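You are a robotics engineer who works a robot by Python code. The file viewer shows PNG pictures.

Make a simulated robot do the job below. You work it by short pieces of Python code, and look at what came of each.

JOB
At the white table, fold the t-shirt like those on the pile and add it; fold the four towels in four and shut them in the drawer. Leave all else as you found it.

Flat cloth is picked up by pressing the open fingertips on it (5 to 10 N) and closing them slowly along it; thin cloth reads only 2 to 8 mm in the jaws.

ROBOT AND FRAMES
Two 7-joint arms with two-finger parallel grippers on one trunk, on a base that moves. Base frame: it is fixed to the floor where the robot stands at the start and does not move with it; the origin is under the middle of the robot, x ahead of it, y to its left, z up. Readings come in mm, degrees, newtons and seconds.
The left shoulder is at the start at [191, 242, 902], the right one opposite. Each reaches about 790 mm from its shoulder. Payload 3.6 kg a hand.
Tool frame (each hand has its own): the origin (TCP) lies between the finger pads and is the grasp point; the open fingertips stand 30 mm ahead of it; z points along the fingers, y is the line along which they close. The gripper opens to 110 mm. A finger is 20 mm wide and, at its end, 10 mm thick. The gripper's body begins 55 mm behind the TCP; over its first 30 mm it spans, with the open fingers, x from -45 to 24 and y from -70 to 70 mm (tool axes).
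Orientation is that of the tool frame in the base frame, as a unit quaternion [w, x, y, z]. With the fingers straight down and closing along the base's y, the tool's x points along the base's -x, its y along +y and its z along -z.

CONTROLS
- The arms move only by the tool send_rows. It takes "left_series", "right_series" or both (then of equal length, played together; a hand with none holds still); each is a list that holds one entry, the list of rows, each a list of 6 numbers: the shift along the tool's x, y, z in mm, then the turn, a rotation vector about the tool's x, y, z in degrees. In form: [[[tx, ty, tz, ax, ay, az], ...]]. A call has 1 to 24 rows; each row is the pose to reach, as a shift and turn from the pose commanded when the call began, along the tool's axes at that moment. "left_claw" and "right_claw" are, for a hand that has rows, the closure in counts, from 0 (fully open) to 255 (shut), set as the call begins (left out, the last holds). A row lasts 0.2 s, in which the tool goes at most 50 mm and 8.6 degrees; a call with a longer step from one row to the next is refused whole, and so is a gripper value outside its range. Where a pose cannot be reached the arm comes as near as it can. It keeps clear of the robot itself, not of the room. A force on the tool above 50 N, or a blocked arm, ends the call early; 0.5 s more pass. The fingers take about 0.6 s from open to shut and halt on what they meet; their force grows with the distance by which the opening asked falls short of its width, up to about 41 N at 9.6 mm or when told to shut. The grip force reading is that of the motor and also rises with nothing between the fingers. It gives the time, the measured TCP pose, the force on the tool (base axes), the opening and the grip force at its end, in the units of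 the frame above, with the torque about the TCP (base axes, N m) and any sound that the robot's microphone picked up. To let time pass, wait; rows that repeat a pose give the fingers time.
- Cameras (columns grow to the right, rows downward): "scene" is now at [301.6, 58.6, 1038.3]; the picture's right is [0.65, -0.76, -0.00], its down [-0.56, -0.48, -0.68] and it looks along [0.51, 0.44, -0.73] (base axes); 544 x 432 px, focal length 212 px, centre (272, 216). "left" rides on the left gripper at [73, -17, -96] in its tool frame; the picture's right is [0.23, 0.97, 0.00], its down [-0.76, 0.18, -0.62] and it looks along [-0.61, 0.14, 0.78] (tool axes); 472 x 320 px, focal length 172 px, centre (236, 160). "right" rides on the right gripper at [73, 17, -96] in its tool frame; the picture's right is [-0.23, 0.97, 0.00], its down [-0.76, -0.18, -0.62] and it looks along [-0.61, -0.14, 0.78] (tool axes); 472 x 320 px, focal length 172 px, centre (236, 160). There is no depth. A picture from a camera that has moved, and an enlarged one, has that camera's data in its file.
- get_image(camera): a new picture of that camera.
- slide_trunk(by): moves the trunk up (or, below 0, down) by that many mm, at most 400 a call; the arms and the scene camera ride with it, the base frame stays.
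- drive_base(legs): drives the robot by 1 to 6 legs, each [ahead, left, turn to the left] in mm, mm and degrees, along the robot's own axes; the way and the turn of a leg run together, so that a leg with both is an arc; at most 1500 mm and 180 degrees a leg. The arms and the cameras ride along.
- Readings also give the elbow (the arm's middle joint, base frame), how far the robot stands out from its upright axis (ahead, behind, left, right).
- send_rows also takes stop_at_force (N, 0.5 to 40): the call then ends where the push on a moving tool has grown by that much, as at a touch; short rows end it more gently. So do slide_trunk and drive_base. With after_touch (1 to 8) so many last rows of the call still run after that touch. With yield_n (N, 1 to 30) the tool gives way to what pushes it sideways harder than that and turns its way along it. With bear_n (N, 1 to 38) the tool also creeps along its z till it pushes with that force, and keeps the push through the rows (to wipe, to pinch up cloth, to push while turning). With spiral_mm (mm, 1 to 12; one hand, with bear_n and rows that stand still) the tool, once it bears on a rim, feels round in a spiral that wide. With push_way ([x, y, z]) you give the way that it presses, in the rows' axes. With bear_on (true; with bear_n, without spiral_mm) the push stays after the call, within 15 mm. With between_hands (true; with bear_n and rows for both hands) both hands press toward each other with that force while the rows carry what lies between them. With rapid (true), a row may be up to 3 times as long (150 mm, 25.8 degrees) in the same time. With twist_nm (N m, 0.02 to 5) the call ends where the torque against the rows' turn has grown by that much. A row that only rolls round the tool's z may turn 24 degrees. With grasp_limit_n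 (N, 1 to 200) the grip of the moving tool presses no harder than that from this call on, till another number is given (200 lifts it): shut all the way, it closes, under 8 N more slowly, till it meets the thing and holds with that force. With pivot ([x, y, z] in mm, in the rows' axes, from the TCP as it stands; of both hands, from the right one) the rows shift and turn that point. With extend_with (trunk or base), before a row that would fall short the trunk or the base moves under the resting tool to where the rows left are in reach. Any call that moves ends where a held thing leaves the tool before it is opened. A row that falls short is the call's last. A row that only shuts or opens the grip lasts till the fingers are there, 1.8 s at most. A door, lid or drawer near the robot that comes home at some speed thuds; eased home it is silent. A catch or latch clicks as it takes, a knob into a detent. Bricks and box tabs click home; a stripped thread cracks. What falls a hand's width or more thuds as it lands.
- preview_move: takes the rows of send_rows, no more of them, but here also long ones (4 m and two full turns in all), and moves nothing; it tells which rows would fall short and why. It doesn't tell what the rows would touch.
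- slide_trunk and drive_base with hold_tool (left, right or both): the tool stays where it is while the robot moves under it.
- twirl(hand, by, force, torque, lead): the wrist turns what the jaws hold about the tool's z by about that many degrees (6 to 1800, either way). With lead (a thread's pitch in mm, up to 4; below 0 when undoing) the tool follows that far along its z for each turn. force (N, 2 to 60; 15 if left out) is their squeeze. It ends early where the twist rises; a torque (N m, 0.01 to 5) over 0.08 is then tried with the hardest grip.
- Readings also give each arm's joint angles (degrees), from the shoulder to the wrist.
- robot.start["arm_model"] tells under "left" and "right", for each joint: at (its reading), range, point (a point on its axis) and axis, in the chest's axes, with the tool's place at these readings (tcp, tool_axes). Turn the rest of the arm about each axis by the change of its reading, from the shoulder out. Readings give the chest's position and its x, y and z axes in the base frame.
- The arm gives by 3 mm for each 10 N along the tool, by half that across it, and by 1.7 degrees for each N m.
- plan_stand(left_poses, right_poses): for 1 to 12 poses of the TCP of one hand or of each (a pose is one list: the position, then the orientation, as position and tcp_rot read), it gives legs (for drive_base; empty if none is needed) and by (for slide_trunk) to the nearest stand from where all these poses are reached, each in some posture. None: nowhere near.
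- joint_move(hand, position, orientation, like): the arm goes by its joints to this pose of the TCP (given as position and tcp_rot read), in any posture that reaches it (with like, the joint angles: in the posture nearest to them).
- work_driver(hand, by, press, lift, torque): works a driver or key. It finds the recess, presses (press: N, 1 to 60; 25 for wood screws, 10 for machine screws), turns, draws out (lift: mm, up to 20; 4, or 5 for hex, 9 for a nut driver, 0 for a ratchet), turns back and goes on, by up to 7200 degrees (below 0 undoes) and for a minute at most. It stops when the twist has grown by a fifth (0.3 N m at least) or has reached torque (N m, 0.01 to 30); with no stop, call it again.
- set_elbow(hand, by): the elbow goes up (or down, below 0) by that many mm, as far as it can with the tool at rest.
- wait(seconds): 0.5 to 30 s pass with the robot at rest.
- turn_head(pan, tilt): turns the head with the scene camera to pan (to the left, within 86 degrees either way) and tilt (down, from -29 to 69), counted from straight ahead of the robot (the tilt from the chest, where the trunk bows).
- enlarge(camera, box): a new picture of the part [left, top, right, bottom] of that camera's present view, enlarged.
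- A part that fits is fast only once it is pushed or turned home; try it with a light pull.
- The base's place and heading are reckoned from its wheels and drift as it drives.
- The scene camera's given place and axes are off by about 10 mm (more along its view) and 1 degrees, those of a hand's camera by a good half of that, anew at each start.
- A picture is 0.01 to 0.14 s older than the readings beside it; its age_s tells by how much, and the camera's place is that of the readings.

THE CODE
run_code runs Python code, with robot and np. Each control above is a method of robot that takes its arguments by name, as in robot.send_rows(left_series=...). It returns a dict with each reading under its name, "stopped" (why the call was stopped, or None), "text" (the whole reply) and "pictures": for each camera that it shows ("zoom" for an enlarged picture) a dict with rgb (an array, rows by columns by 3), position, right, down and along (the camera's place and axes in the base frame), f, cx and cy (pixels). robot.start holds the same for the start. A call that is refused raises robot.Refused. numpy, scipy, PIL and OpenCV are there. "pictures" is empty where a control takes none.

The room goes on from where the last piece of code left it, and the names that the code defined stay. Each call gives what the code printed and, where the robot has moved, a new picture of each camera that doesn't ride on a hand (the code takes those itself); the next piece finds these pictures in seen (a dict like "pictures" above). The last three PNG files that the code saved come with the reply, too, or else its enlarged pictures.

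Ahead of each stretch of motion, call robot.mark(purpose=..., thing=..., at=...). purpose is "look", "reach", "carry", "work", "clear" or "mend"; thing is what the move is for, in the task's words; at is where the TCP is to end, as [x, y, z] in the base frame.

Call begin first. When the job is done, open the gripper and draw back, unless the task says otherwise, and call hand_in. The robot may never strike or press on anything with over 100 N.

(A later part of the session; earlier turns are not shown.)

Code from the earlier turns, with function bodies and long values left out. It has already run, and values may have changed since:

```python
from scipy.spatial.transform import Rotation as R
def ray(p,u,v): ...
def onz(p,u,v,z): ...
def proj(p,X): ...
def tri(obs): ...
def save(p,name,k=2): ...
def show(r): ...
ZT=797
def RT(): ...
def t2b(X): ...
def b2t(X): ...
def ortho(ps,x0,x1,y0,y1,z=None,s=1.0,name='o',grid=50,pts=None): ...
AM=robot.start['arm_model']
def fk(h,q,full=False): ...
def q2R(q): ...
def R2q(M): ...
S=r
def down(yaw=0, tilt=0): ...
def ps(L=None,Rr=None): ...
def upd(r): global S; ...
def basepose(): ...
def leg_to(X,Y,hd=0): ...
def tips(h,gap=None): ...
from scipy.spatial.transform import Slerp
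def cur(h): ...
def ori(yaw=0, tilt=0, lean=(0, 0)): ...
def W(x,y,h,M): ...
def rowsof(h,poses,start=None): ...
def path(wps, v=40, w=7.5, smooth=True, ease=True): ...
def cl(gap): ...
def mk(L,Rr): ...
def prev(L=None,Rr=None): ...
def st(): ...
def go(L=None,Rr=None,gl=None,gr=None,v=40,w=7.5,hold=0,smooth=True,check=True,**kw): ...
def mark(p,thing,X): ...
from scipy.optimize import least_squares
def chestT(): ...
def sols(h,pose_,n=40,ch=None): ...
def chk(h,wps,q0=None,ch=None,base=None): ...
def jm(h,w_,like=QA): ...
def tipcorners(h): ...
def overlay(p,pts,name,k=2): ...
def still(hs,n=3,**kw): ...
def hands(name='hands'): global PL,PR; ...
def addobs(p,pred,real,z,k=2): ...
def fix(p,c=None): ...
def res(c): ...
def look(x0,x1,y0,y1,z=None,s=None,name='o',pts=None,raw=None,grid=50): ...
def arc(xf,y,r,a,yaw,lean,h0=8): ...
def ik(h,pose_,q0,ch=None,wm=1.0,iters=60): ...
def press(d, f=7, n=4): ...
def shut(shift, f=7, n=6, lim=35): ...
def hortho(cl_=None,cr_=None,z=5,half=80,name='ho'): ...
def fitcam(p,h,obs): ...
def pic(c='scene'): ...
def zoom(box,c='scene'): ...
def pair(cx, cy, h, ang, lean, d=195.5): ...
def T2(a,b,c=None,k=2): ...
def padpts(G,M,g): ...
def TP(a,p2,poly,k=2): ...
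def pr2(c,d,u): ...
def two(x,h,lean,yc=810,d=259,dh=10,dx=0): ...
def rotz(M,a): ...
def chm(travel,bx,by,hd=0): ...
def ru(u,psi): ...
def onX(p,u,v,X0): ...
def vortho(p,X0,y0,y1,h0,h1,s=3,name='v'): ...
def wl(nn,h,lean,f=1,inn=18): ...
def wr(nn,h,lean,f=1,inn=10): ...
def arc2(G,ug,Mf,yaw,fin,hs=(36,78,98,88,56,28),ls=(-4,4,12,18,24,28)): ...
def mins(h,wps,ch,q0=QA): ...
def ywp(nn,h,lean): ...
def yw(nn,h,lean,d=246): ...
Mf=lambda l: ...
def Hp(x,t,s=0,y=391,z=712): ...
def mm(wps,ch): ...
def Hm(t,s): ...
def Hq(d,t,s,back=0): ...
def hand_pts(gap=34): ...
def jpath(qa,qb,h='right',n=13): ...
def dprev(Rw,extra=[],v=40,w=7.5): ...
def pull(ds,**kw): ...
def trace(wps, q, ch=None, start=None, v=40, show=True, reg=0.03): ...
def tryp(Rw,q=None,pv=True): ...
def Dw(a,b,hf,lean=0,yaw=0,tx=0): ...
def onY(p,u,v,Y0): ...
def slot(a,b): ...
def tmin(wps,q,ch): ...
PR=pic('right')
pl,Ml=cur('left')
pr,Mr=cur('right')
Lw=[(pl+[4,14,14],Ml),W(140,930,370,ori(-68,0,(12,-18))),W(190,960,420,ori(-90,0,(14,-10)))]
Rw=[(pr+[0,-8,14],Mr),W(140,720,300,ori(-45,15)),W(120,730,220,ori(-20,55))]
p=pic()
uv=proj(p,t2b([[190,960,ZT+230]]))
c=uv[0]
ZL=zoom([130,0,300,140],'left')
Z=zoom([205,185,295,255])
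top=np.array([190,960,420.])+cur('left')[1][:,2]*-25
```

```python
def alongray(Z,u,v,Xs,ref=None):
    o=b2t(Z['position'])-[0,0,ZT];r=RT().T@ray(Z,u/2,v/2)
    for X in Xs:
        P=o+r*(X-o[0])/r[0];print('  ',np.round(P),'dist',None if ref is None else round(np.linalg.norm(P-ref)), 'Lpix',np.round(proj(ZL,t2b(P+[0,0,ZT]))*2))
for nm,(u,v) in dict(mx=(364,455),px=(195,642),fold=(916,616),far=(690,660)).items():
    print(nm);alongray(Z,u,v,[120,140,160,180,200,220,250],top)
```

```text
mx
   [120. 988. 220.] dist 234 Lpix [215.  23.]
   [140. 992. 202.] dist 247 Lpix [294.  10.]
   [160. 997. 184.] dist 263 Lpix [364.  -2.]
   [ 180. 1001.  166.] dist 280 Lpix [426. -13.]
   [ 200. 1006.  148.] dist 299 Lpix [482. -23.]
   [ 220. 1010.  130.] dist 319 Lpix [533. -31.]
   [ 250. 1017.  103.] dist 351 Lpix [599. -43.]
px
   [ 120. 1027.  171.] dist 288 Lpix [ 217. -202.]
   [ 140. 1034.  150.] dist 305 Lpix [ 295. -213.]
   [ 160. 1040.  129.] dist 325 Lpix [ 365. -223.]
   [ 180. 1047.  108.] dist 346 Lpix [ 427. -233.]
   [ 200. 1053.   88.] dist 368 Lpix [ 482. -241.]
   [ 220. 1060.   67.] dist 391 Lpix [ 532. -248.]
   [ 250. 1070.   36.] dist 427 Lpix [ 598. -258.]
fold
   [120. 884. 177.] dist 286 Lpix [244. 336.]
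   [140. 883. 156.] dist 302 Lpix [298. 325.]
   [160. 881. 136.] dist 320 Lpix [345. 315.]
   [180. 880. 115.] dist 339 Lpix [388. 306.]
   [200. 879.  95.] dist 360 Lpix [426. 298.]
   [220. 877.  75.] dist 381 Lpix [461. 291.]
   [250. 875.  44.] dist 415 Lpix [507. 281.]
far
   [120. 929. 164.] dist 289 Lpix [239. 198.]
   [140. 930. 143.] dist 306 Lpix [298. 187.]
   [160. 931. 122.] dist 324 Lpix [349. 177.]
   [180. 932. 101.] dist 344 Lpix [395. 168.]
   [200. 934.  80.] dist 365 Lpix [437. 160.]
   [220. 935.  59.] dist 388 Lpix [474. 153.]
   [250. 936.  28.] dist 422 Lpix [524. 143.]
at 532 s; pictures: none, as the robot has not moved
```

```python
print(S["left joints allow a turn about the tool's z of"],AM['left']['range'])
Lw=[W(190,1000,400,ori(-45,0,(14,-10))),W(190,1030,380,ori(0,0,(14,-10))),W(180,1040,340,ori(45,0,(10,-15))),W(160,1040,300,ori(90,0,(0,-20))),W(116,1040,276,ori(90,0,(0,-20))),W(298,1040,140,ori(90,0,(14,-20))),W(120,1040,25,ori(90,0,(54,-15)))]
prev(Lw,None);
```

```text
[200.0, -190.0] [[-66.0, 170.0], [-23.0, 147.0], [-147.0, 147.0], [2.0, 144.0], [-164.0, 164.0], [-164.0, 164.0], [-172.0, 172.0]]
left hand would fall short: row 6, 7 (row 6: joint 6, 7 at its end (1 is at the shoulder); short by 109.0 mm and 10.0 degrees; another posture of the arm reaches the last pose; with extend_with the robot looks for a place from which the rows are in reach)
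at 533 s; pictures: scene
```

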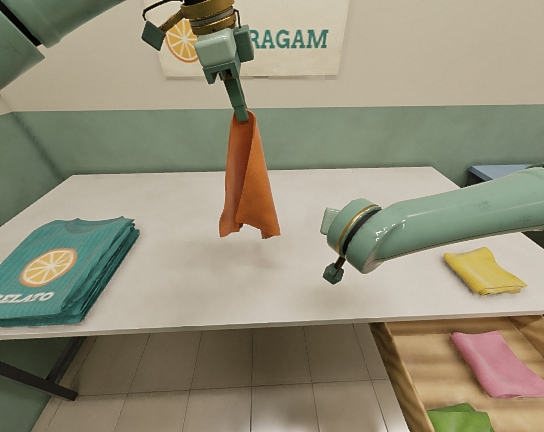

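```python
def trace2(hd,wps,q=None,start='cur',show=True,reg=0.03,ch=None):
    cp,cM=chestT() if ch is None else ch
    q=S[hd+'_joint angles'] if q is None else q
    rg=np.array(AM[hd]['range']);mid=rg.mean(1);half=(rg[:,1]-rg[:,0])/2;q=np.array(q,float);prevp=cur(hd) if isinstance(start,str) else start;worst=(99,0)
    for w_ in wps:
        n=1 if prevp is None else int(max(np.linalg.norm(w_[0]-prevp[0])/25,np.degrees(R.from_matrix(prevp[1].T@w_[1]).magnitude())/5))+1
        mm_=99;ee=0
        for i in range(n):
            if prevp is None: p,M=w_
            else:
                f=(i+1)/n;p=prevp[0]*(1-f)+w_[0]*f;M=Slerp([0,1],R.from_matrix([prevp[1],w_[1]]))(f).as_matrix()
            T=cM.T@(p-M[:,2]*30-cp);Mo=cM.T@M;qa=np.clip(q,rg[:,0]+.2,rg[:,1]-.2)
            def f_(q):
                t_,Ro=fk(hd,q);x=(q-mid)/half
                return np.concatenate([t_-T,200*R.from_matrix(Ro@Mo.T).as_rotvec(),0.6*x**5,reg*(q-qa)])
            o=least_squares(f_,qa,bounds=(rg[:,0],rg[:,1]),max_nfev=25);q=o.x
            mm_=min(mm_,np.minimum(q-rg[:,0],rg[:,1]-q).min());ee=max(ee,np.linalg.norm(o.fun[:6]))
        prevp=w_;t_,Ro,pts,axs=fk(hd,q,True);worst=(min(worst[0],mm_),max(worst[1],ee))
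        if show: print(hd[0],np.round(w_[0]-[0,0,ZT]),'m',round(mm_),'e',round(ee),np.round(q),'elb',np.round(cM@pts[3]+cp),'wr',np.round(cM@pts[5]+cp))
    return q,worst
YW=50;OC=np.array([110.,960])
def two2(s,h,lean,d=250,tl=25,dh=0,ds=0,uc=0):
    u=np.array([np.cos(np.radians(YW)),np.sin(np.radians(YW)),0]);w=np.array([u[1],-u[0],0])
    Rl=R.from_rotvec(-u*np.radians(lean)).as_matrix()
    Mr=Rl@ori(YW);Ml=Mr@R.from_rotvec([0,np.radians(tl),0]).as_matrix()
    c=np.array([*OC,ZT+h])+w*s+u*uc
    return (c+u*d/2+w*ds/2+[0,0,dh/2],Ml),(c-u*d/2-w*ds/2-[0,0,dh/2],Mr)
a,b=two2(0,276,14);print(np.round(a[1]*100),np.round(b[1]*100),a[0],b[0])
seq=[(0,276,1),(84,238,7),(182,140,14),(110,120,26),(65,82,38),(30,25,50)]
for YW,OC in [(50,np.array([130.,1000])),(60,np.array([120.,980]))]:
    P=[two2(*x) for x in seq]
    trace2('left',[W(220,960,420,ori(-45,0,(14,-10))),W(210,1020,360,ori(0,0,(10,-15)))]+[p[0] for p in P])
    trace2('right',[W(70,900,205,ori(30,85)),W(130,945,205,ori(30,85)),W(80,880,230,ori(40,45))]+[p[1] for p in P])
```

```text
[[-66. -74. -10.]
 [-63.  62. -46.]
 [ 41. -24. -88.]] [[-64. -74.  19.]
 [-77.  62. -16.]
 [  0. -24. -97.]] [ 190.3 1055.8 1073. ] [  29.7  864.2 1073. ]
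l [220. 960. 420.] m 22 e 0 [ 125.    5.  -87.   42.  142. -117.   34.] elb [ -52. 1148. 1313.] wr [ 167.  998. 1427.]
l [ 210. 1020.  360.] m 22 e 0 [ 118.   22.  -88.   61.  141. -109.   78.] elb [ -50. 1239. 1277.] wr [ 172. 1077. 1366.]
l [ 210. 1096.  276.] m 4 e 5 [ 107.    7.  -77.   11.  160. -147.  120.] elb [ -25. 1162. 1226.] wr [ 261. 1169. 1272.]
l [ 275. 1042.  238.] m 6 e 37 [ 104.    4.  -88.   11.  153. -117.  100.] elb [ -22. 1143. 1205.] wr [ 266. 1132. 1232.]
l [350. 979. 140.] m 9 e 79 [ 95.  -0. -96.  11. 147. -84.  81.] elb [ -23. 1120. 1153.] wr [ 264. 1089. 1132.]
l [ 295. 1025.  120.] m 9 e 58 [ 92.   5. -91.  11. 153. -89.  71.] elb [ -23. 1153. 1135.] wr [ 264. 1151. 1098.]
l [ 260. 1054.   82.] m 0 e 16 [ 85.   6. -77.   2. 152. -93.  52.] elb [ -28. 1159. 1106.] wr [ 247. 1208. 1033.]
l [ 233. 1076.   25.] m 0 e 26 [ 75.  11. -61.   2. 150. -89.  32.] elb [ -44. 1186. 1061.] wr [ 209. 1256.  938.]
r [ 70. 900. 205.] m 6 e 0 [  95.   30. -122.  133.    1.  -94.  139.] elb [ -57.  533. 1139.] wr [-120.  790. 1021.]
r [130. 945. 205.] m 14 e 0 [  94.   23. -116.  118.    2.  -82.  135.] elb [ -42.  570. 1136.] wr [ -60.  835. 1021.]
r [ 80. 880. 230.] m 15 e 0 [ 128.   33. -120.  128.   66.  -48.   89.] elb [ -90.  519. 1297.] wr [ -39.  780. 1183.]
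r [ 50. 904. 276.] m 14 e 0 [ 131.   10. -109.   90.  150.  -95.   50.] elb [ -67.  644. 1334.] wr [  47.  907. 1293.]
r [114. 850. 238.] m 17 e 0 [ 123.   14. -110.   86.  138.  -97.   46.] elb [ -51.  620. 1295.] wr [  93.  867. 1253.]
r [189. 787. 140.] m 30 e 0 [ 109.   17. -111.   76.  117.  -92.   37.] elb [ -33.  606. 1217.] wr [ 148.  821. 1151.]
r [134. 834. 120.] m 31 e 0 [ 111.    9. -116.   92.  107.  -95.   62.] elb [ -29.  644. 1227.] wr [  60.  895. 1115.]
r [ 99. 862.  82.] m 21 e 0 [ 108.   -2. -123.   94.  102. -102.   83.] elb [ -27.  706. 1207.] wr [  -4.  949. 1052.]
r [ 73. 885.  25.] m 9 e 0 [  96.  -14. -129.   86.   99. -116.   99.] elb [ -40.  766. 1142.] wr [-57. 993. 963.]
l [220. 960. 420.] m 22 e 0 [ 125.    5.  -87.   42.  142. -117.   34.] elb [ -52. 1148. 1313.] wr [ 167.  998. 1427.]
l [ 210. 1020.  360.] m 22 e 0 [ 118.   22.  -88.   61.  141. -109.   78.] elb [ -50. 1239. 1277.] wr [ 172. 1077. 1366.]
l [ 182. 1088.  276.] m 3 e 0 [ 107.   26.  -87.   50.  161. -125.  133.] elb [ -43. 1263. 1220.] wr [ 226. 1171. 1272.]
l [ 255. 1046.  238.] m 7 e 11 [ 103.    4.  -79.   11.  147. -120.  110.] elb [ -22. 1147. 1205.] wr [ 266. 1140. 1233.]
l [340. 997. 140.] m 9 e 58 [ 94.   1. -79.  11. 130. -86.  90.] elb [ -22. 1128. 1152.] wr [ 265. 1105. 1131.]
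l [ 278. 1033.  120.] m 9 e 34 [ 87.  18. -76.  37. 131. -83.  89.] elb [ -33. 1220. 1119.] wr [ 249. 1157. 1096.]
l [ 239. 1056.   82.] m 38 e 0 [ 74.  36. -72.  67. 120. -61.  84.] elb [ -84. 1312. 1071.] wr [ 179. 1198. 1036.]
l [ 208. 1073.   25.] m 45 e 0 [ 57.  41. -63.  74. 119. -45.  62.] elb [-136. 1340. 1019.] wr [ 123. 1230.  950.]
r [ 70. 900. 205.] m 6 e 0 [  95.   30. -122.  133.    1.  -94.  139.] elb [ -57.  533. 1139.] wr [-120.  790. 1021.]
r [130. 945. 205.] m 14 e 0 [  94.   23. -116.  118.    2.  -82.  135.] elb [ -42.  570. 1136.] wr [ -60.  835. 1021.]
r [ 80. 880. 230.] m 15 e 0 [ 128.   33. -120.  128.   66.  -48.   89.] elb [ -90.  519. 1297.] wr [ -39.  780. 1183.]
r [ 57. 872. 276.] m 15 e 0 [ 131.   15. -110.   93.  149.  -95.   38.] elb [ -71.  615. 1332.] wr [  54.  874. 1293.]
r [130. 830. 238.] m 18 e 0 [ 122.   17. -110.   85.  136.  -97.   32.] elb [ -52.  604. 1289.] wr [ 107.  843. 1253.]
r [215. 781. 140.] m 32 e 0 [ 107.   16. -109.   70.  115.  -90.   21.] elb [ -31.  607. 1209.] wr [ 169.  807. 1151.]
r [153. 817. 120.] m 32 e 0 [ 110.   15. -115.   93.  100.  -90.   49.] elb [ -31.  615. 1220.] wr [  69.  865. 1115.]
r [114. 839.  82.] m 26 e 0 [ 106.    6. -121.  101.   91.  -99.   73.] elb [ -24.  659. 1201.] wr [  -4.  907. 1052.]
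r [ 83. 857.  25.] m 18 e 0 [  96.   -5. -129.   97.   86. -113.   94.] elb [ -28.  716. 1142.] wr [-62. 941. 963.]
at 533 s; pictures: none, as the robot has not moved
```

```python
seq=[(0,276,8),(84,238,18),(182,140,28),(110,120,34),(65,82,42),(30,25,50)]
for YW,OC in [(60,np.array([90.,980])),(68,np.array([75.,980]))]:
    P=[two2(*x,tl=22) for x in seq]
    trace2('left',[W(220,960,420,ori(-45,0,(14,-10))),W(180,1020,360,ori(0,0,(10,-15)))]+[p[0] for p in P])
    trace2('right',[W(70,900,205,ori(30,85)),W(130,945,205,ori(30,85)),W(80,880,230,ori(40,45))]+[p[1] for p in P])
```

```text
l [220. 960. 420.] m 22 e 0 [ 125.    5.  -87.   42.  142. -117.   34.] elb [ -52. 1148. 1313.] wr [ 167.  998. 1427.]
l [ 180. 1020.  360.] m 22 e 0 [ 120.   26.  -89.   72.  142. -106.   82.] elb [ -61. 1265. 1283.] wr [ 142. 1077. 1366.]
l [ 152. 1088.  276.] m 11 e 0 [ 112.   38.  -93.   75.  153. -105.  129.] elb [ -76. 1322. 1233.] wr [ 169. 1174. 1275.]
l [ 225. 1046.  238.] m 15 e 0 [102.  29. -86.  60. 140. -94. 116.] elb [ -46. 1276. 1195.] wr [ 212. 1149. 1229.]
l [310. 997. 140.] m 10 e 3 [ 92.   2. -75.  12. 131. -83.  81.] elb [ -23. 1135. 1145.] wr [ 265. 1116. 1117.]
l [ 248. 1033.  120.] m 38 e 0 [ 83.  33. -78.  67. 119. -64.  96.] elb [ -65. 1298. 1105.] wr [ 190. 1162. 1086.]
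l [ 209. 1056.   82.] m 49 e 0 [ 72.  44. -76.  83. 110. -49.  89.] elb [-110. 1348. 1073.] wr [ 132. 1195. 1031.]
l [ 178. 1073.   25.] m 55 e 0 [ 58.  48. -71.  86. 109. -34.  71.] elb [-153. 1367. 1034.] wr [  84. 1223.  953.]
r [ 70. 900. 205.] m 6 e 0 [  95.   30. -122.  133.    1.  -94.  139.] elb [ -57.  533. 1139.] wr [-120.  790. 1021.]
r [130. 945. 205.] m 14 e 0 [  94.   23. -116.  118.    2.  -82.  135.] elb [ -42.  570. 1136.] wr [ -60.  835. 1021.]
r [ 80. 880. 230.] m 15 e 0 [ 128.   33. -120.  128.   66.  -48.   89.] elb [ -90.  519. 1297.] wr [ -39.  780. 1183.]
r [ 27. 872. 276.] m 18 e 0 [ 137.   14. -111.  104.  143.  -91.   46.] elb [ -86.  619. 1357.] wr [   1.  887. 1291.]
r [100. 830. 238.] m 25 e 0 [ 129.   16. -114.  100.  127.  -92.   45.] elb [ -66.  606. 1320.] wr [  41.  864. 1244.]
r [185. 781. 140.] m 30 e 0 [ 113.   18. -117.   91.  100.  -87.   42.] elb [ -38.  597. 1235.] wr [  96.  832. 1131.]
r [123. 817. 120.] m 27 e 0 [ 113.   12. -120.  104.   96.  -94.   65.] elb [ -32.  628. 1237.] wr [  16.  878. 1099.]
r [ 84. 839.  82.] m 22 e 0 [ 108.    3. -125.  107.   92. -104.   85.] elb [ -25.  678. 1210.] wr [ -44.  913. 1043.]
r [ 53. 857.  25.] m 16 e 0 [  97.   -7. -131.  102.   89. -116.  101.] elb [ -30.  728. 1149.] wr [-92. 941. 963.]
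l [220. 960. 420.] m 22 e 0 [ 125.    5.  -87.   42.  142. -117.   34.] elb [ -52. 1148. 1313.] wr [ 167.  998. 1427.]
l [ 180. 1020.  360.] m 22 e 0 [ 120.   26.  -89.   72.  142. -106.   82.] elb [ -61. 1265. 1283.] wr [ 142. 1077. 1366.]
l [ 122. 1096.  276.] m 15 e 0 [115.  46. -97.  88. 149. -97. 138.] elb [-103. 1356. 1240.] wr [ 126. 1183. 1275.]
l [ 200. 1064.  238.] m 19 e 0 [106.  38. -91.  76. 136. -85. 125.] elb [ -70. 1321. 1206.] wr [ 172. 1164. 1229.]
l [ 291. 1028.  140.] m 31 e 0 [ 91.  22. -84.  49. 125. -70. 102.] elb [ -37. 1244. 1136.] wr [ 233. 1140. 1117.]
l [ 224. 1055.  120.] m 44 e 0 [ 86.  42. -86.  82. 110. -54. 110.] elb [ -87. 1338. 1120.] wr [ 149. 1174. 1086.]
l [ 182. 1072.   82.] m 49 e 0 [ 77.  52. -86.  95.  95. -38. 108.] elb [-131. 1379. 1096.] wr [  86. 1199. 1031.]
l [ 150. 1085.   25.] m 46 e 0 [ 64.  56. -85.  98.  81. -19. 101.] elb [-167. 1394. 1065.] wr [  36. 1220.  953.]
r [ 70. 900. 205.] m 6 e 0 [  95.   30. -122.  133.    1.  -94.  139.] elb [ -57.  533. 1139.] wr [-120.  790. 1021.]
r [130. 945. 205.] m 14 e 0 [  94.   23. -116.  118.    2.  -82.  135.] elb [ -42.  570. 1136.] wr [ -60.  835. 1021.]
r [ 80. 880. 230.] m 15 e 0 [ 128.   33. -120.  128.   66.  -48.   89.] elb [ -90.  519. 1297.] wr [ -39.  780. 1183.]
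r [ 28. 864. 276.] m 18 e 0 [ 136.   16. -111.  105.  142.  -90.   38.] elb [ -86.  606. 1353.] wr [  -0.  875. 1291.]
r [106. 833. 238.] m 27 e 0 [ 128.   18. -113.  100.  124.  -90.   36.] elb [ -65.  599. 1315.] wr [  43.  858. 1244.]
r [197. 796. 140.] m 31 e 0 [ 111.   18. -116.   89.   97.  -84.   32.] elb [ -36.  599. 1228.] wr [ 101.  835. 1131.]
r [130. 823. 120.] m 28 e 0 [ 112.   14. -119.  105.   90.  -91.   57.] elb [ -33.  615. 1230.] wr [  16.  869. 1099.]
r [ 88. 840.  82.] m 23 e 0 [ 107.    7. -124.  111.   84. -102.   78.] elb [ -25.  654. 1202.] wr [ -48.  895. 1043.]
r [ 56. 853.  25.] m 17 e 0 [  96.   -1. -130.  108.   80. -116.   96.] elb [ -27.  699. 1140.] wr [-100.  916.  963.]
at 533 s; pictures: none, as the robot has not moved
```

```python
YW,OC=68,np.array([75.,980])
Lw=[W(205,956,422,ori(-70,0,(15,-7))),W(220,952,425,ori(-50,0,(17,-2)))]
Rw=[W(85,810,215,ori(2,70)),W(58,902,210,ori(22,85))]
trace2('left',Lw);trace2('right',Rw)
a=prev(Lw,Rw)
if 'every row' in a['text']:
    mark('mend','orange towel',[58,902,210])
    go(Lw,Rw,gr=40,v=30,w=6);st()
    p=pic();uv=proj(p,t2b([[140,940,ZT+200]]));c=uv[0]
    Z=zoom([max(0,int(c[0]-60)),max(0,int(c[1]-50)),int(c[0]+60),int(c[1]+50)]);save(Z,'z',2)
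    hands()
```

```text
l [205. 956. 422.] m 22 e 0 [ 126.    6.  -88.   48.  141. -117.   14.] elb [ -55. 1156. 1319.] wr [ 148.  982. 1430.]
l [220. 952. 425.] m 22 e 0 [ 127.   -1.  -90.   38.  139. -119.   31.] elb [ -58. 1120. 1321.] wr [ 156.  960. 1432.]
r [ 85. 810. 215.] m 5 e 0 [  98.   31. -111.  139.   52. -126.  154.] elb [ -56.  531. 1163.] wr [-122.  803. 1087.]
r [ 58. 902. 210.] m 5 e 0 [  93.   23. -120.  135.   16. -115.  147.] elb [ -44.  569. 1129.] wr [-145.  820. 1026.]
every row is in reach
left tip [219.8 952.7 424.9] z [ 29.  -4. -96.] y [74. 64. 20.] F [-0.1 -0.3 -0.1] gap 2.8 gf 34.8 q [ 129.   -0.  -98.   40.  144. -115.   28.] elb [ -63. 1123. 1332.]
right tip [ 57.4 902.  209.4] z [92. 37. -9.] y [-38.  93.  -1.] F [0.9 0.3 0.6] gap 39.8 gf 0.1 q [  90.   24. -119.  134.   14. -114.  144.] elb [ -48.  566. 1123.]
base [-408.3  912.9   -0.1] t 536.0 stopped None
at 537 s; pictures: scene, z.png, hands.png
```

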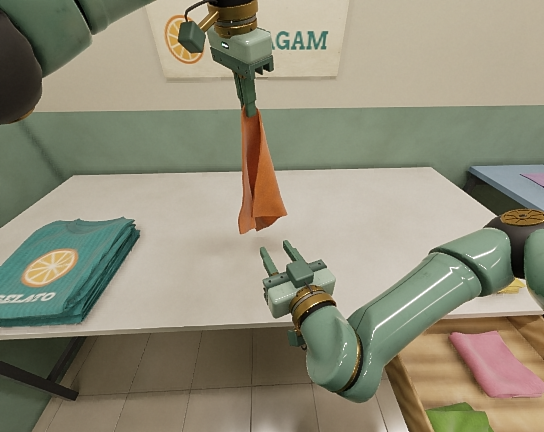

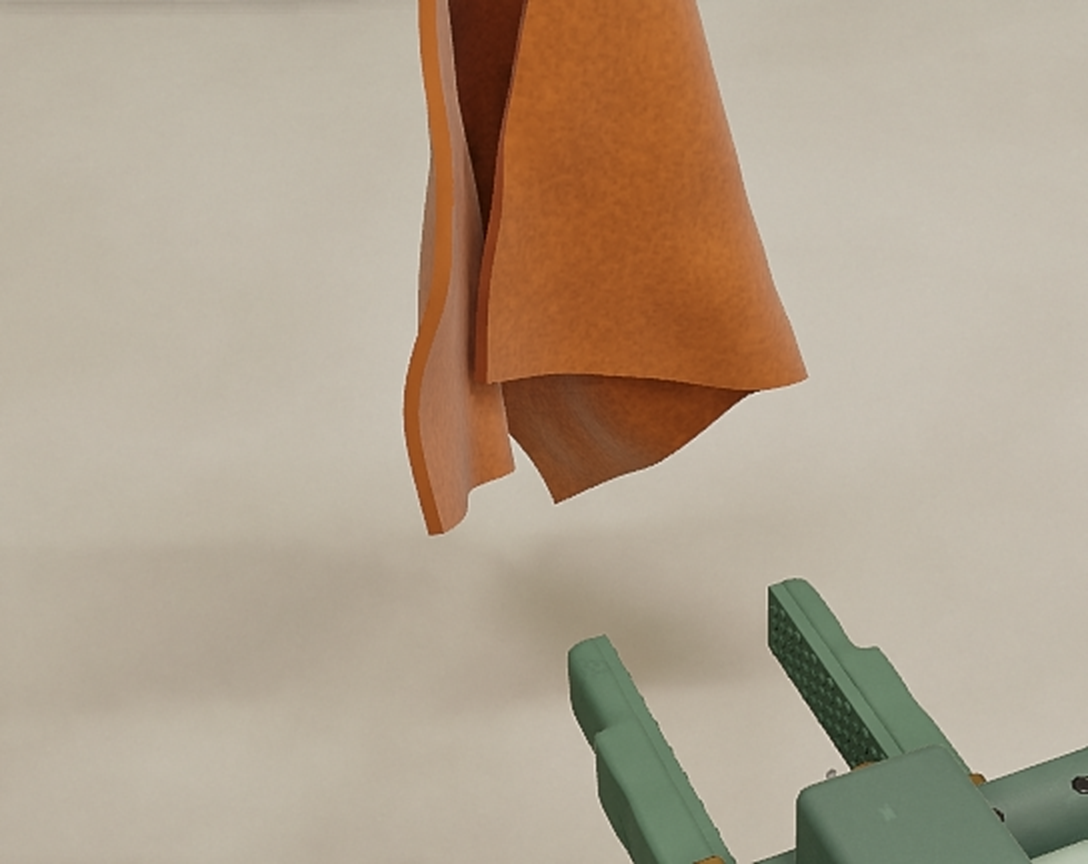

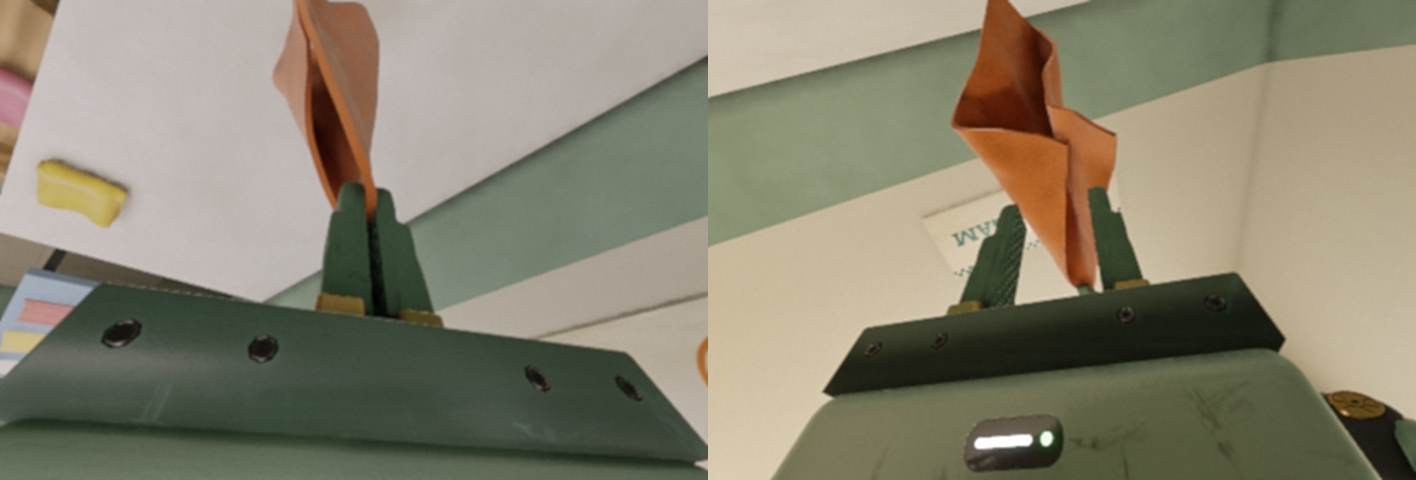

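```python
Z=zoom([225,170,305,250]);save(Z,'z',2)
ZR=zoom([190,45,310,145],'right');save(ZR,'zr',2)
```

```text
at 538 s; pictures: z.png, zr.png
```

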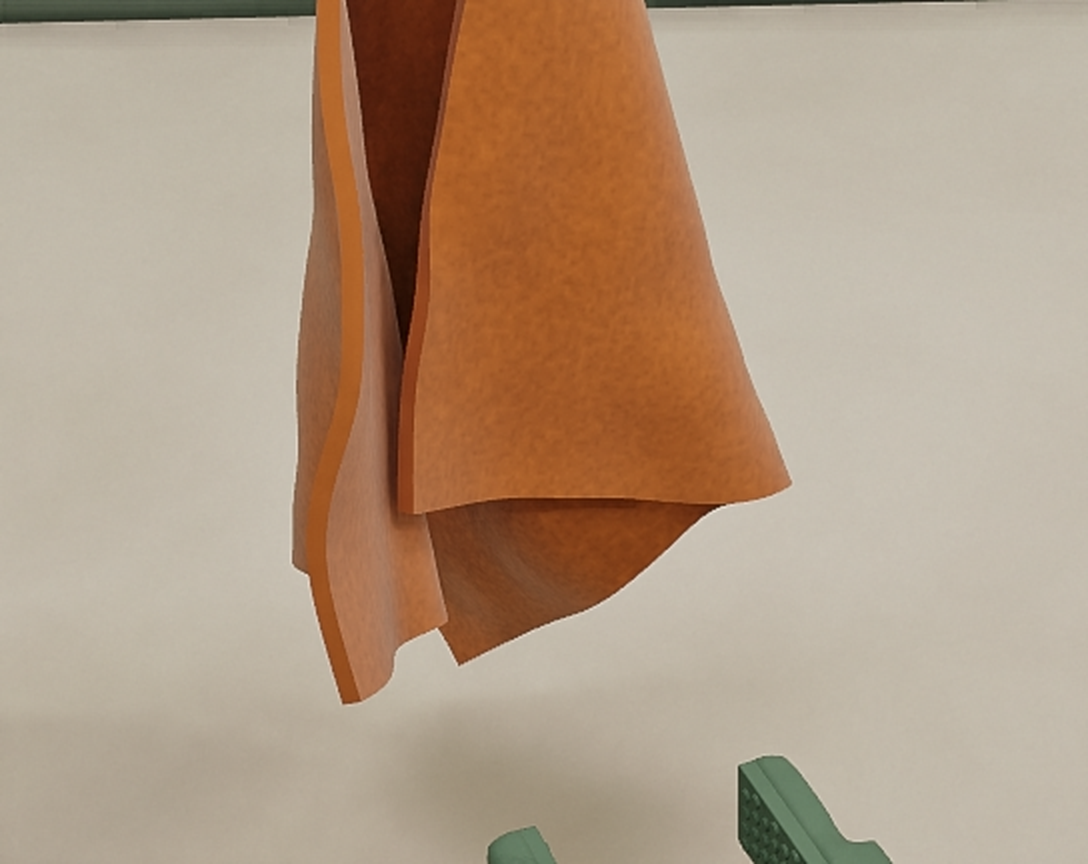

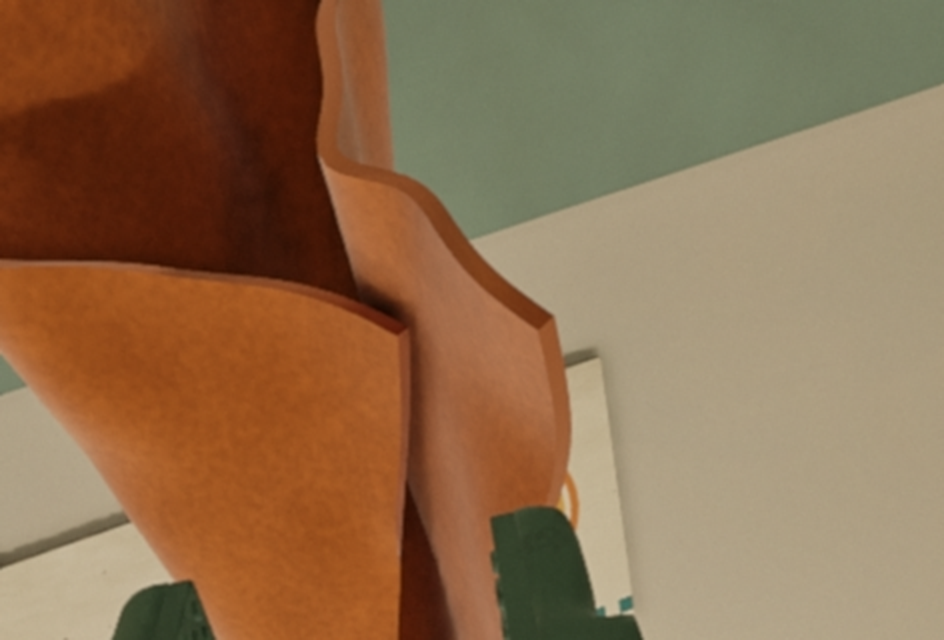

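```python
for nm,a,b in [('px',(350,704),(546,322)),('mx',(405,514),(403,331)),('bot2',(445,622),(322,155)),('bot1',(394,660),(410,182)),('edge',(317,520),(563,440))]:
    print(nm,*T2((Z,*a),(ZR,*b)))
print(cur('left')[0]-[0,0,ZT])
```

```text
px [106.4 961.8 193.9] [0.8 0.8]
mx [159.9 953.2 200.8] [0.5 0.5]
bot2 [163.8 945.6 163.3] [1. 1.]
bot1 [143.9 956.  170.3] [1.2 1.2]
edge [128.6 970.3 225.2] [1.5 1.5]
[219.8 952.7 424.9]
at 538 s; pictures: none, as the robot has not moved
```

```python
C=np.array([106.4,961.8,193.9]);u=np.array([22,7,31.]);u/=np.linalg.norm(u);b=np.array([37.5,-3,-23.6]);z=b-u*(b@u);z/=np.linalg.norm(z);MR=np.column_stack([-u,np.cross(z,-u),z])
print(np.round(MR*100))
GR=C+z*20+u*14
Rw=[W(*(GR-z*50),MR),W(*GR,MR)]
trace2('right',Rw);dprev(Rw,v=30,w=7)
```

```text
[[-57.  -4.  82.]
 [-18.  98.  -8.]
 [-80. -19. -57.]]
r [ 90. 967. 222.] m 11 e 0 [  85.   -1.  -86.  108.   83. -149.  143.] elb [ -35.  702. 1107.] wr [ -91.  983. 1144.]
r [131. 963. 194.] m 23 e 0 [  85.    1.  -89.  101.   68. -130.  129.] elb [ -34.  691. 1107.] wr [ -50.  979. 1115.]
every row is in reach
at 538 s; pictures: scene
```

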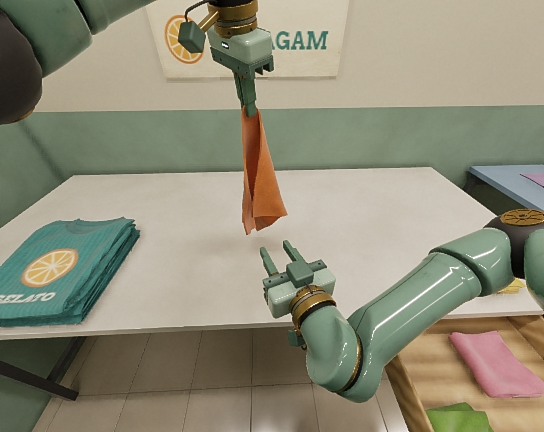

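```python
mark('mend','orange towel',GR)
go(None,[W(*(GR-z*55),MR)],v=30,w=7);st()
Z=zoom([210,185,290,265]);save(Z,'z',2)
ZR=zoom([190,45,310,145],'right');overlay(ZR,padpts(GR,MR,40),'zr',2)
```

```text
left tip [220.  952.7 424.7] z [ 29.  -4. -96.] y [74. 64. 20.] F [-0.1 -0.1 -0.1] gap 2.8 gf 34.8 q [ 129.   -0.  -98.   40.  144. -115.   28.] elb [ -62. 1122. 1331.]
right tip [ 85.8 967.2 225.3] z [ 82.  -7. -57.] y [ -5.  98. -19.] F [0.4 0.3 0.6] gap 39.8 gf 0.0 q [  85.   -1.  -85.  109.   86. -152.  146.] elb [ -34.  703. 1108.]
base [-408.3  912.9   -0.1] t 539.7 stopped None
at 540 s; pictures: scene, z.png, zr.png
```

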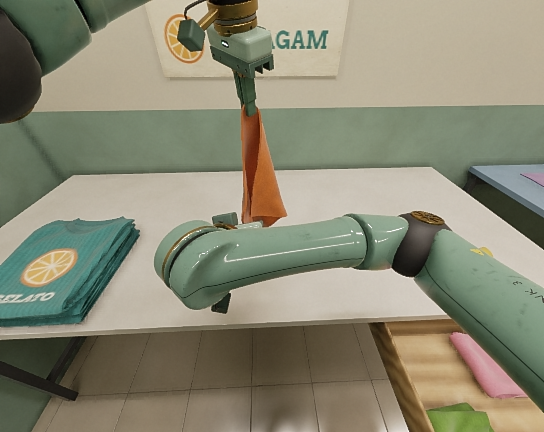

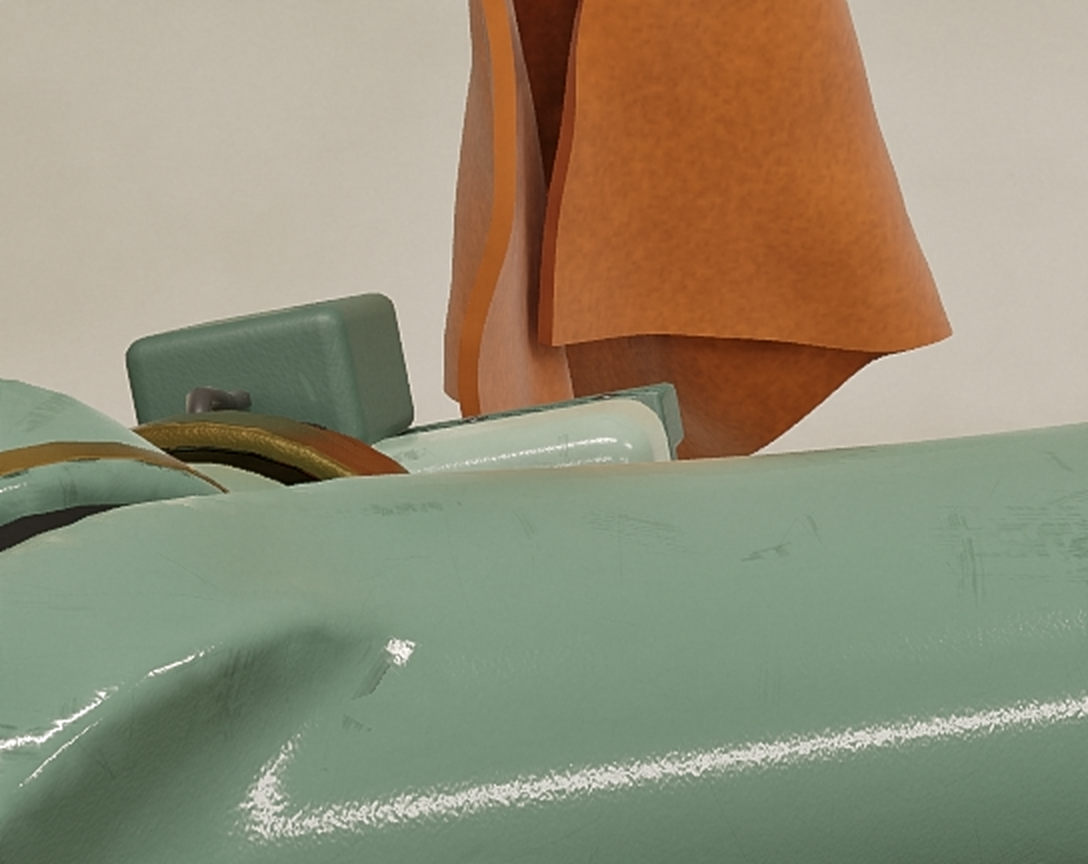

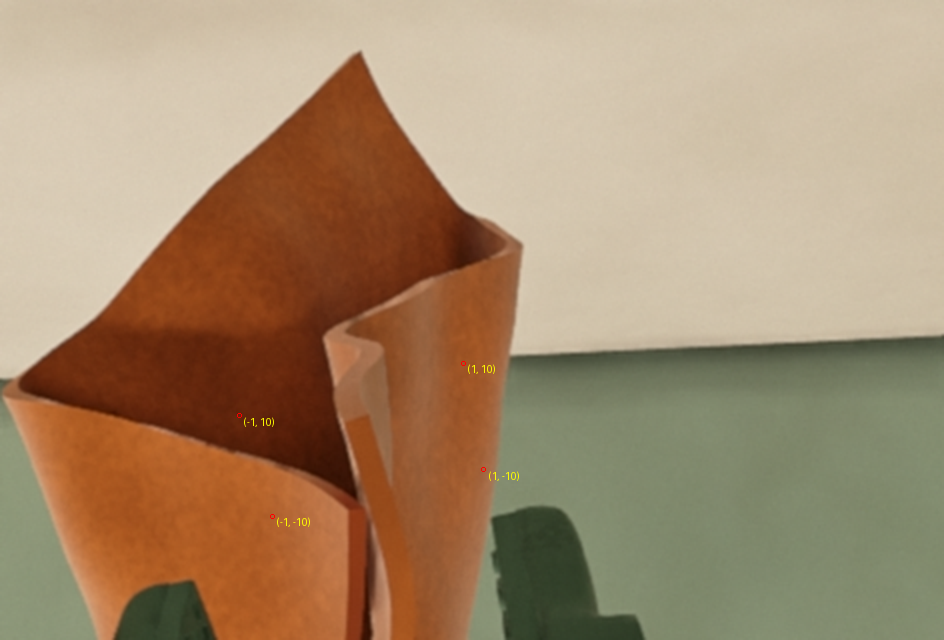

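```python
go(None,[W(*GR,MR)],v=25)
still(['right'],5,right_claw=255,grasp_limit_n=35);st()
Z=zoom([210,185,290,265]);save(Z,'z',1.5)
ZR=zoom([190,60,310,170],'right');save(ZR,'zr',2)
```

```text
left tip [219.8 952.6 424.9] z [ 29.  -4. -96.] y [74. 64. 20.] F [-0.  -0.2 -0.2] gap 2.8 gf 34.6 q [ 129.   -0.  -98.   40.  144. -115.   28.] elb [ -62. 1122. 1331.]
right tip [131.5 962.6 193.8] z [ 82.  -7. -57.] y [ -4.  98. -19.] F [0.6 0.2 0.3] gap 2.8 gf 40.3 q [  83.    1.  -86.  101.   67. -132.  128.] elb [ -36.  690. 1093.]
base [-408.3  912.9   -0.1] t 543.1 stopped None
at 543 s; pictures: scene, z.png, zr.png
```

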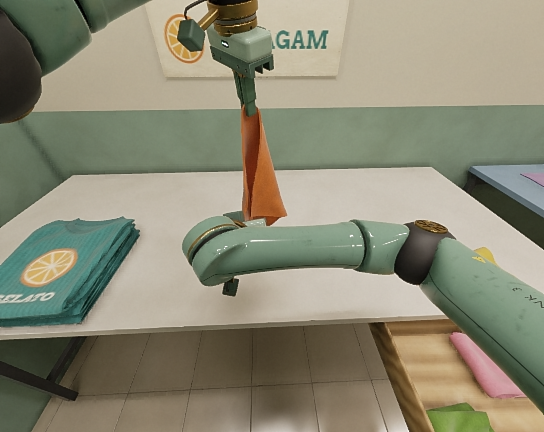

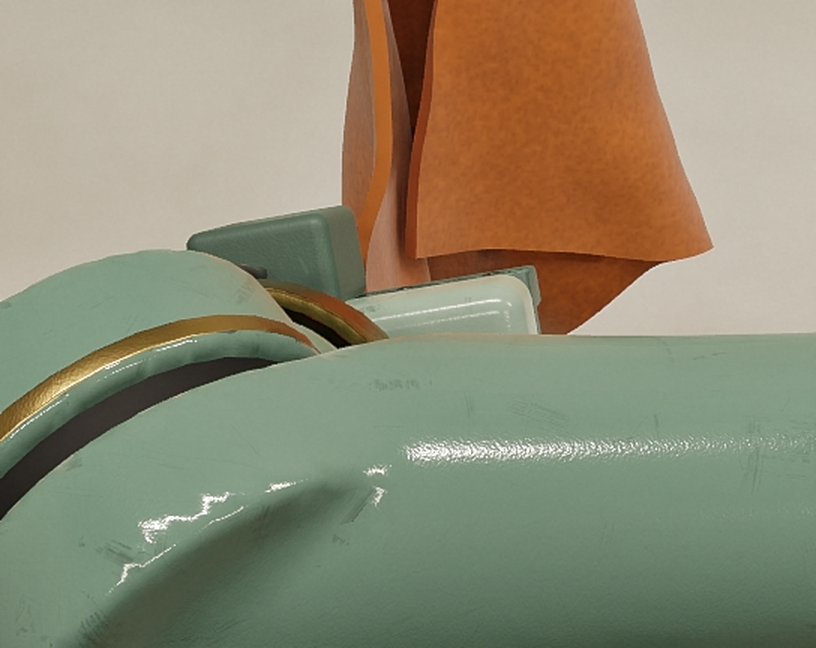

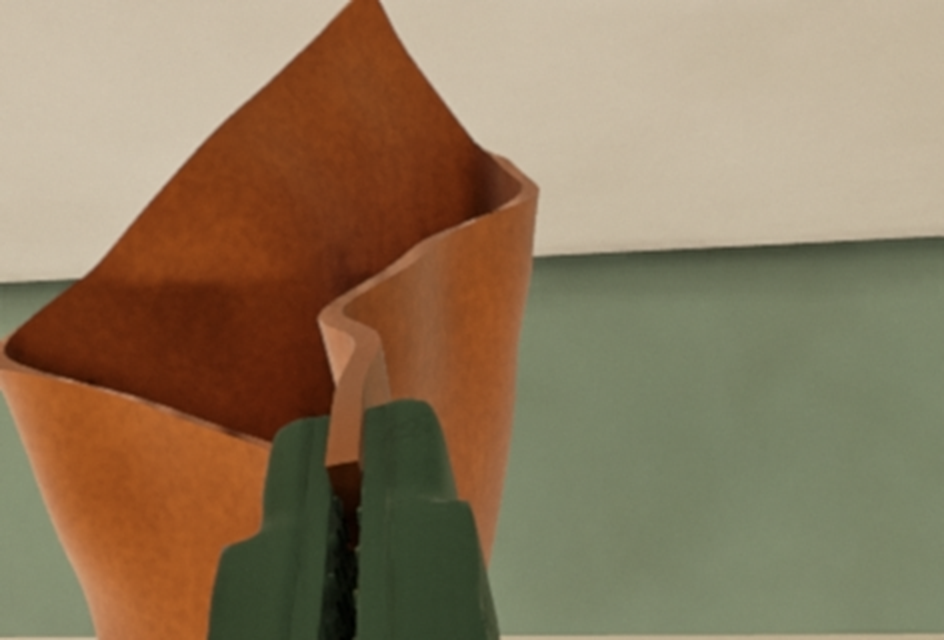

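```python
pl,Ml=cur('left');pr,Mr=cur('right')
eL,eR=two2(0,292,6,d=241,tl=24)
u0=(pl-pr)/np.linalg.norm(pl-pr);u1=(eL[0]-eR[0])/241;ang=np.arccos(u0@u1)
Lw=[];Rw=[]
for f,hm in [(0.25,325),(0.5,325),(0.75,310),(1,292)]:
    uu=(np.sin((1-f)*ang)*u0+np.sin(f*ang)*u1)/np.sin(ang);m=(pl+pr)/2*(1-f)+(eL[0]+eR[0])/2*f;m[2]=ZT+hm
    d=236 if f<1 else 241
    Lw.append((m+uu*d/2,Slerp([0,1],R.from_matrix([Ml,eL[1]]))(f).as_matrix()));Rw.append((m-uu*d/2,Slerp([0,1],R.from_matrix([Mr,eR[1]]))(f).as_matrix()))
trace2('left',Lw);trace2('right',Rw)
P=path({'left':Lw,'right':Rw},30,7);print(len(P['left']));prev(P['left'][:24],P['right'][:24]);
```

```text
l [204. 999. 424.] m 11 e 0 [ 127.    3.  -93.   35.  153. -131.   61.] elb [ -57. 1139. 1323.] wr [ 174. 1009. 1439.]
l [ 184. 1039.  399.] m 4 e 0 [ 123.   14.  -90.   46.  160. -134.   95.] elb [ -52. 1199. 1307.] wr [ 182. 1068. 1414.]
l [ 155. 1071.  350.] m 4 e 0 [ 118.   29.  -89.   65.  159. -124.  122.] elb [ -63. 1278. 1272.] wr [ 170. 1129. 1358.]
l [ 120. 1092.  292.] m 6 e 0 [ 111.   44.  -88.   85.  152. -105.  143.] elb [ -95. 1349. 1230.] wr [ 134. 1183. 1289.]
r [ 97. 928. 226.] m 27 e 0 [  90.   11.  -81.  113.   88. -131.  114.] elb [ -28.  640. 1133.] wr [ -55.  924. 1183.]
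r [ 67. 898. 251.] m 28 e 0 [  96.   17.  -76.  116.  108. -128.   98.] elb [ -31.  604. 1170.] wr [ -45.  885. 1236.]
r [ 45. 878. 270.] m 29 e 0 [ 102.   20.  -74.  112.  126. -128.   81.] elb [ -35.  590. 1201.] wr [ -22.  870. 1276.]
r [ 30. 868. 292.] m 19 e 0 [ 109.   18.  -78.  102.  145. -132.   65.] elb [ -38.  600. 1239.] wr [   9.  877. 1308.]
19
every row is in reach
at 543 s; pictures: scene
```

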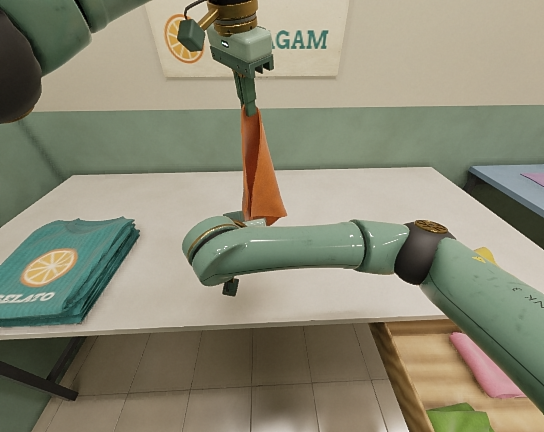

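```python
mark('mend','orange towel',eR[0]-[0,0,ZT])
go(Lw,Rw,v=30,w=7);st()
p=pic();Z=zoom([120,90,380,330]);save(Z,'z',2)
hands()
```

```text
left tip [ 119.3 1091.5  292.2] z [ -6. -41. -91.] y [-92.  37. -11.] F [ 0.5 -0.5  0.1] gap 2.8 gf 34.7 q [ 119.   44. -101.   86.  155.  -98.  137.] elb [-102. 1348. 1259.]
right tip [ 29.  868.1 291.3] z [ 10.  -4. -99.] y [-92.  38. -11.] F [0.7 0.2 0.2] gap 2.8 gf 40.9 q [ 107.   17.  -75.  102.  146. -136.   69.] elb [ -35.  601. 1229.]
base [-408.3  912.9   -0.1] t 547.4 stopped None
at 548 s; pictures: scene, z.png, hands.png
```

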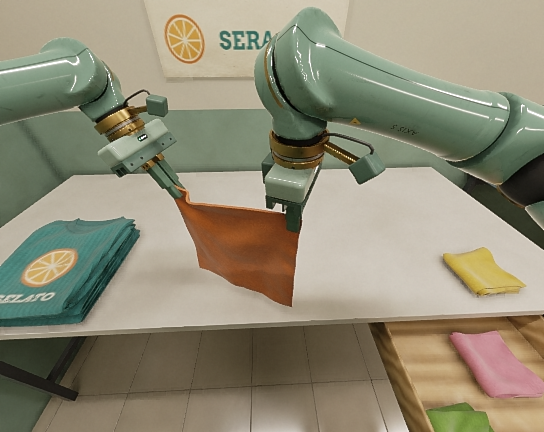

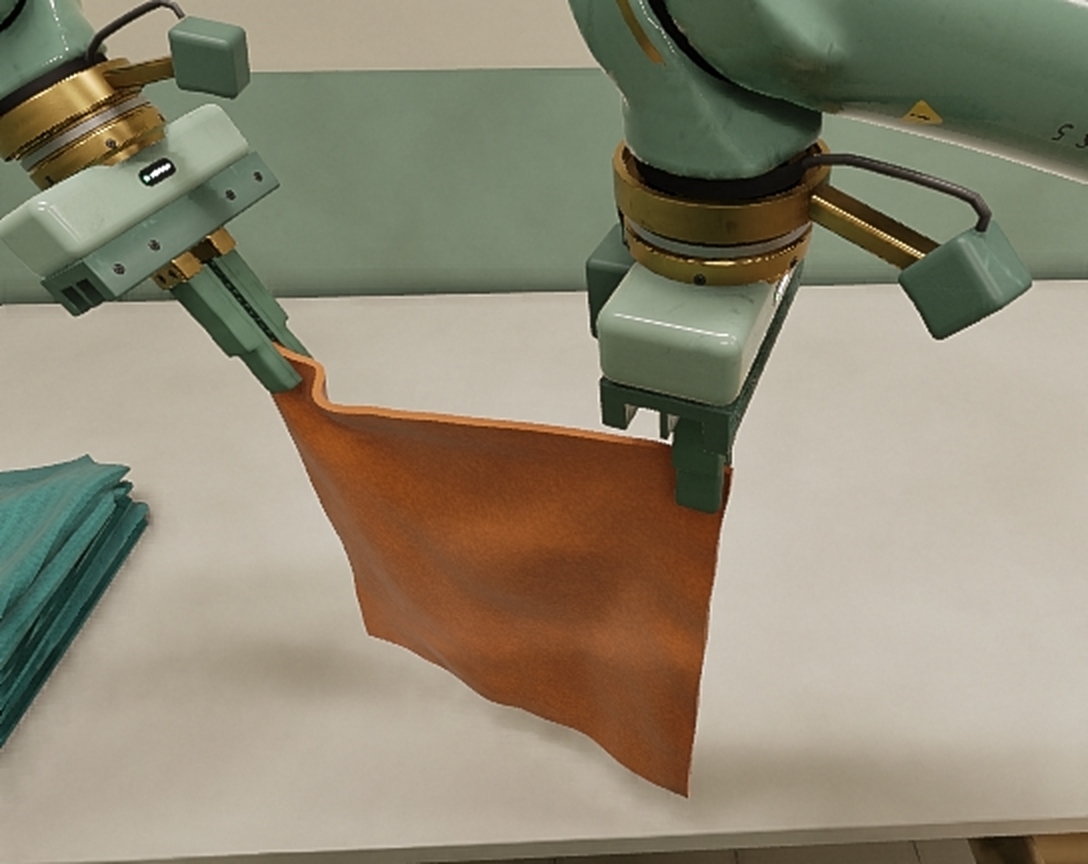

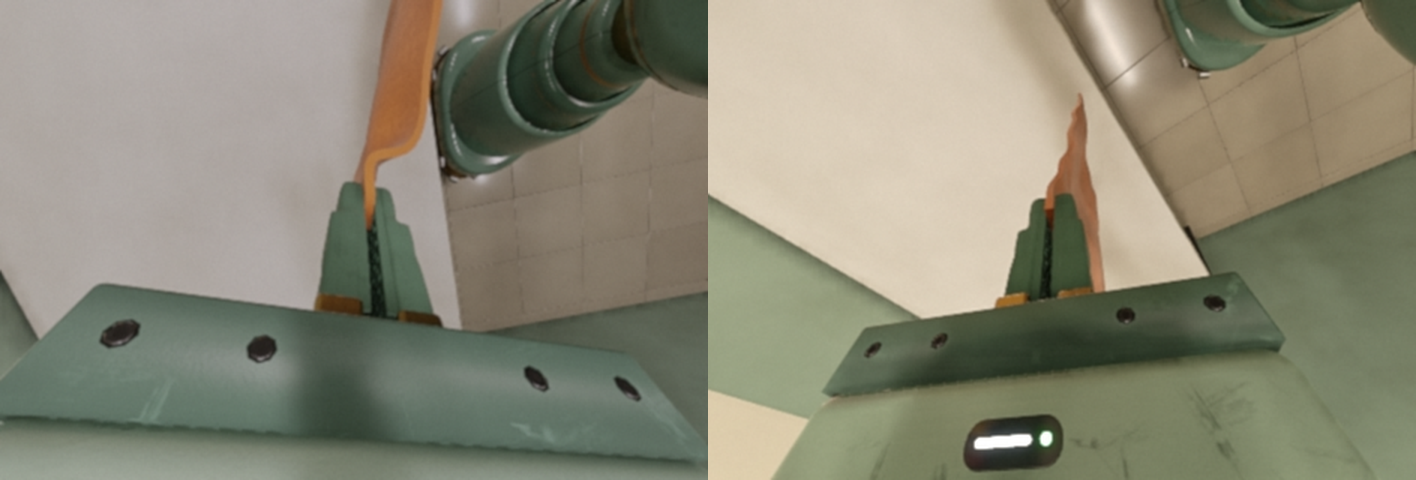

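```python
print(T2((Z,688,797),(PR,(1080-708)/1.5*2,94/1.5*2)))
U=np.array([np.cos(np.radians(YW)),np.sin(np.radians(YW)),0]);WW=np.array([U[1],-U[0],0])
def suh(P): P=np.array(P,float);d=P-np.array([*OC,0]);return np.round([d@WW,d@U,P[2]],1)
def onplane(Z,u,v,s):
    o=b2t(Z['position'])-[0,0,ZT];r=RT().T@ray(Z,u/2,v/2);t=(s-(o-np.array([*OC,0]))@WW)/(r@WW);return o+t*r
for nm,uv in dict(br=(688,797),bl=(368,633),bm=(520,708),tr=(732,468),tm=(500,422),tl=(335,408)).items(): print(nm,suh(onplane(Z,*uv,2)))
```

```text
(array([ 23.8, 860.6,  -4. ]), array([1.8, 1.8]))
br [   2.  -130.7  -15. ]
bl [  2.  133.2  52. ]
bm [ 2.   4.  23.6]
tr [   2.  -132.9  308.6]
tm [  2.  -11.3 300.7]
tl [  2.   97.1 279.7]
at 548 s; pictures: none, as the robot has not moved
```

```python
Z=zoom([170,180,330,320]);save(Z,'z',2)
ZR=zoom([190,30,310,170],'right');save(ZR,'zr',2)
```

```text
at 550 s; pictures: z.png, zr.png
```

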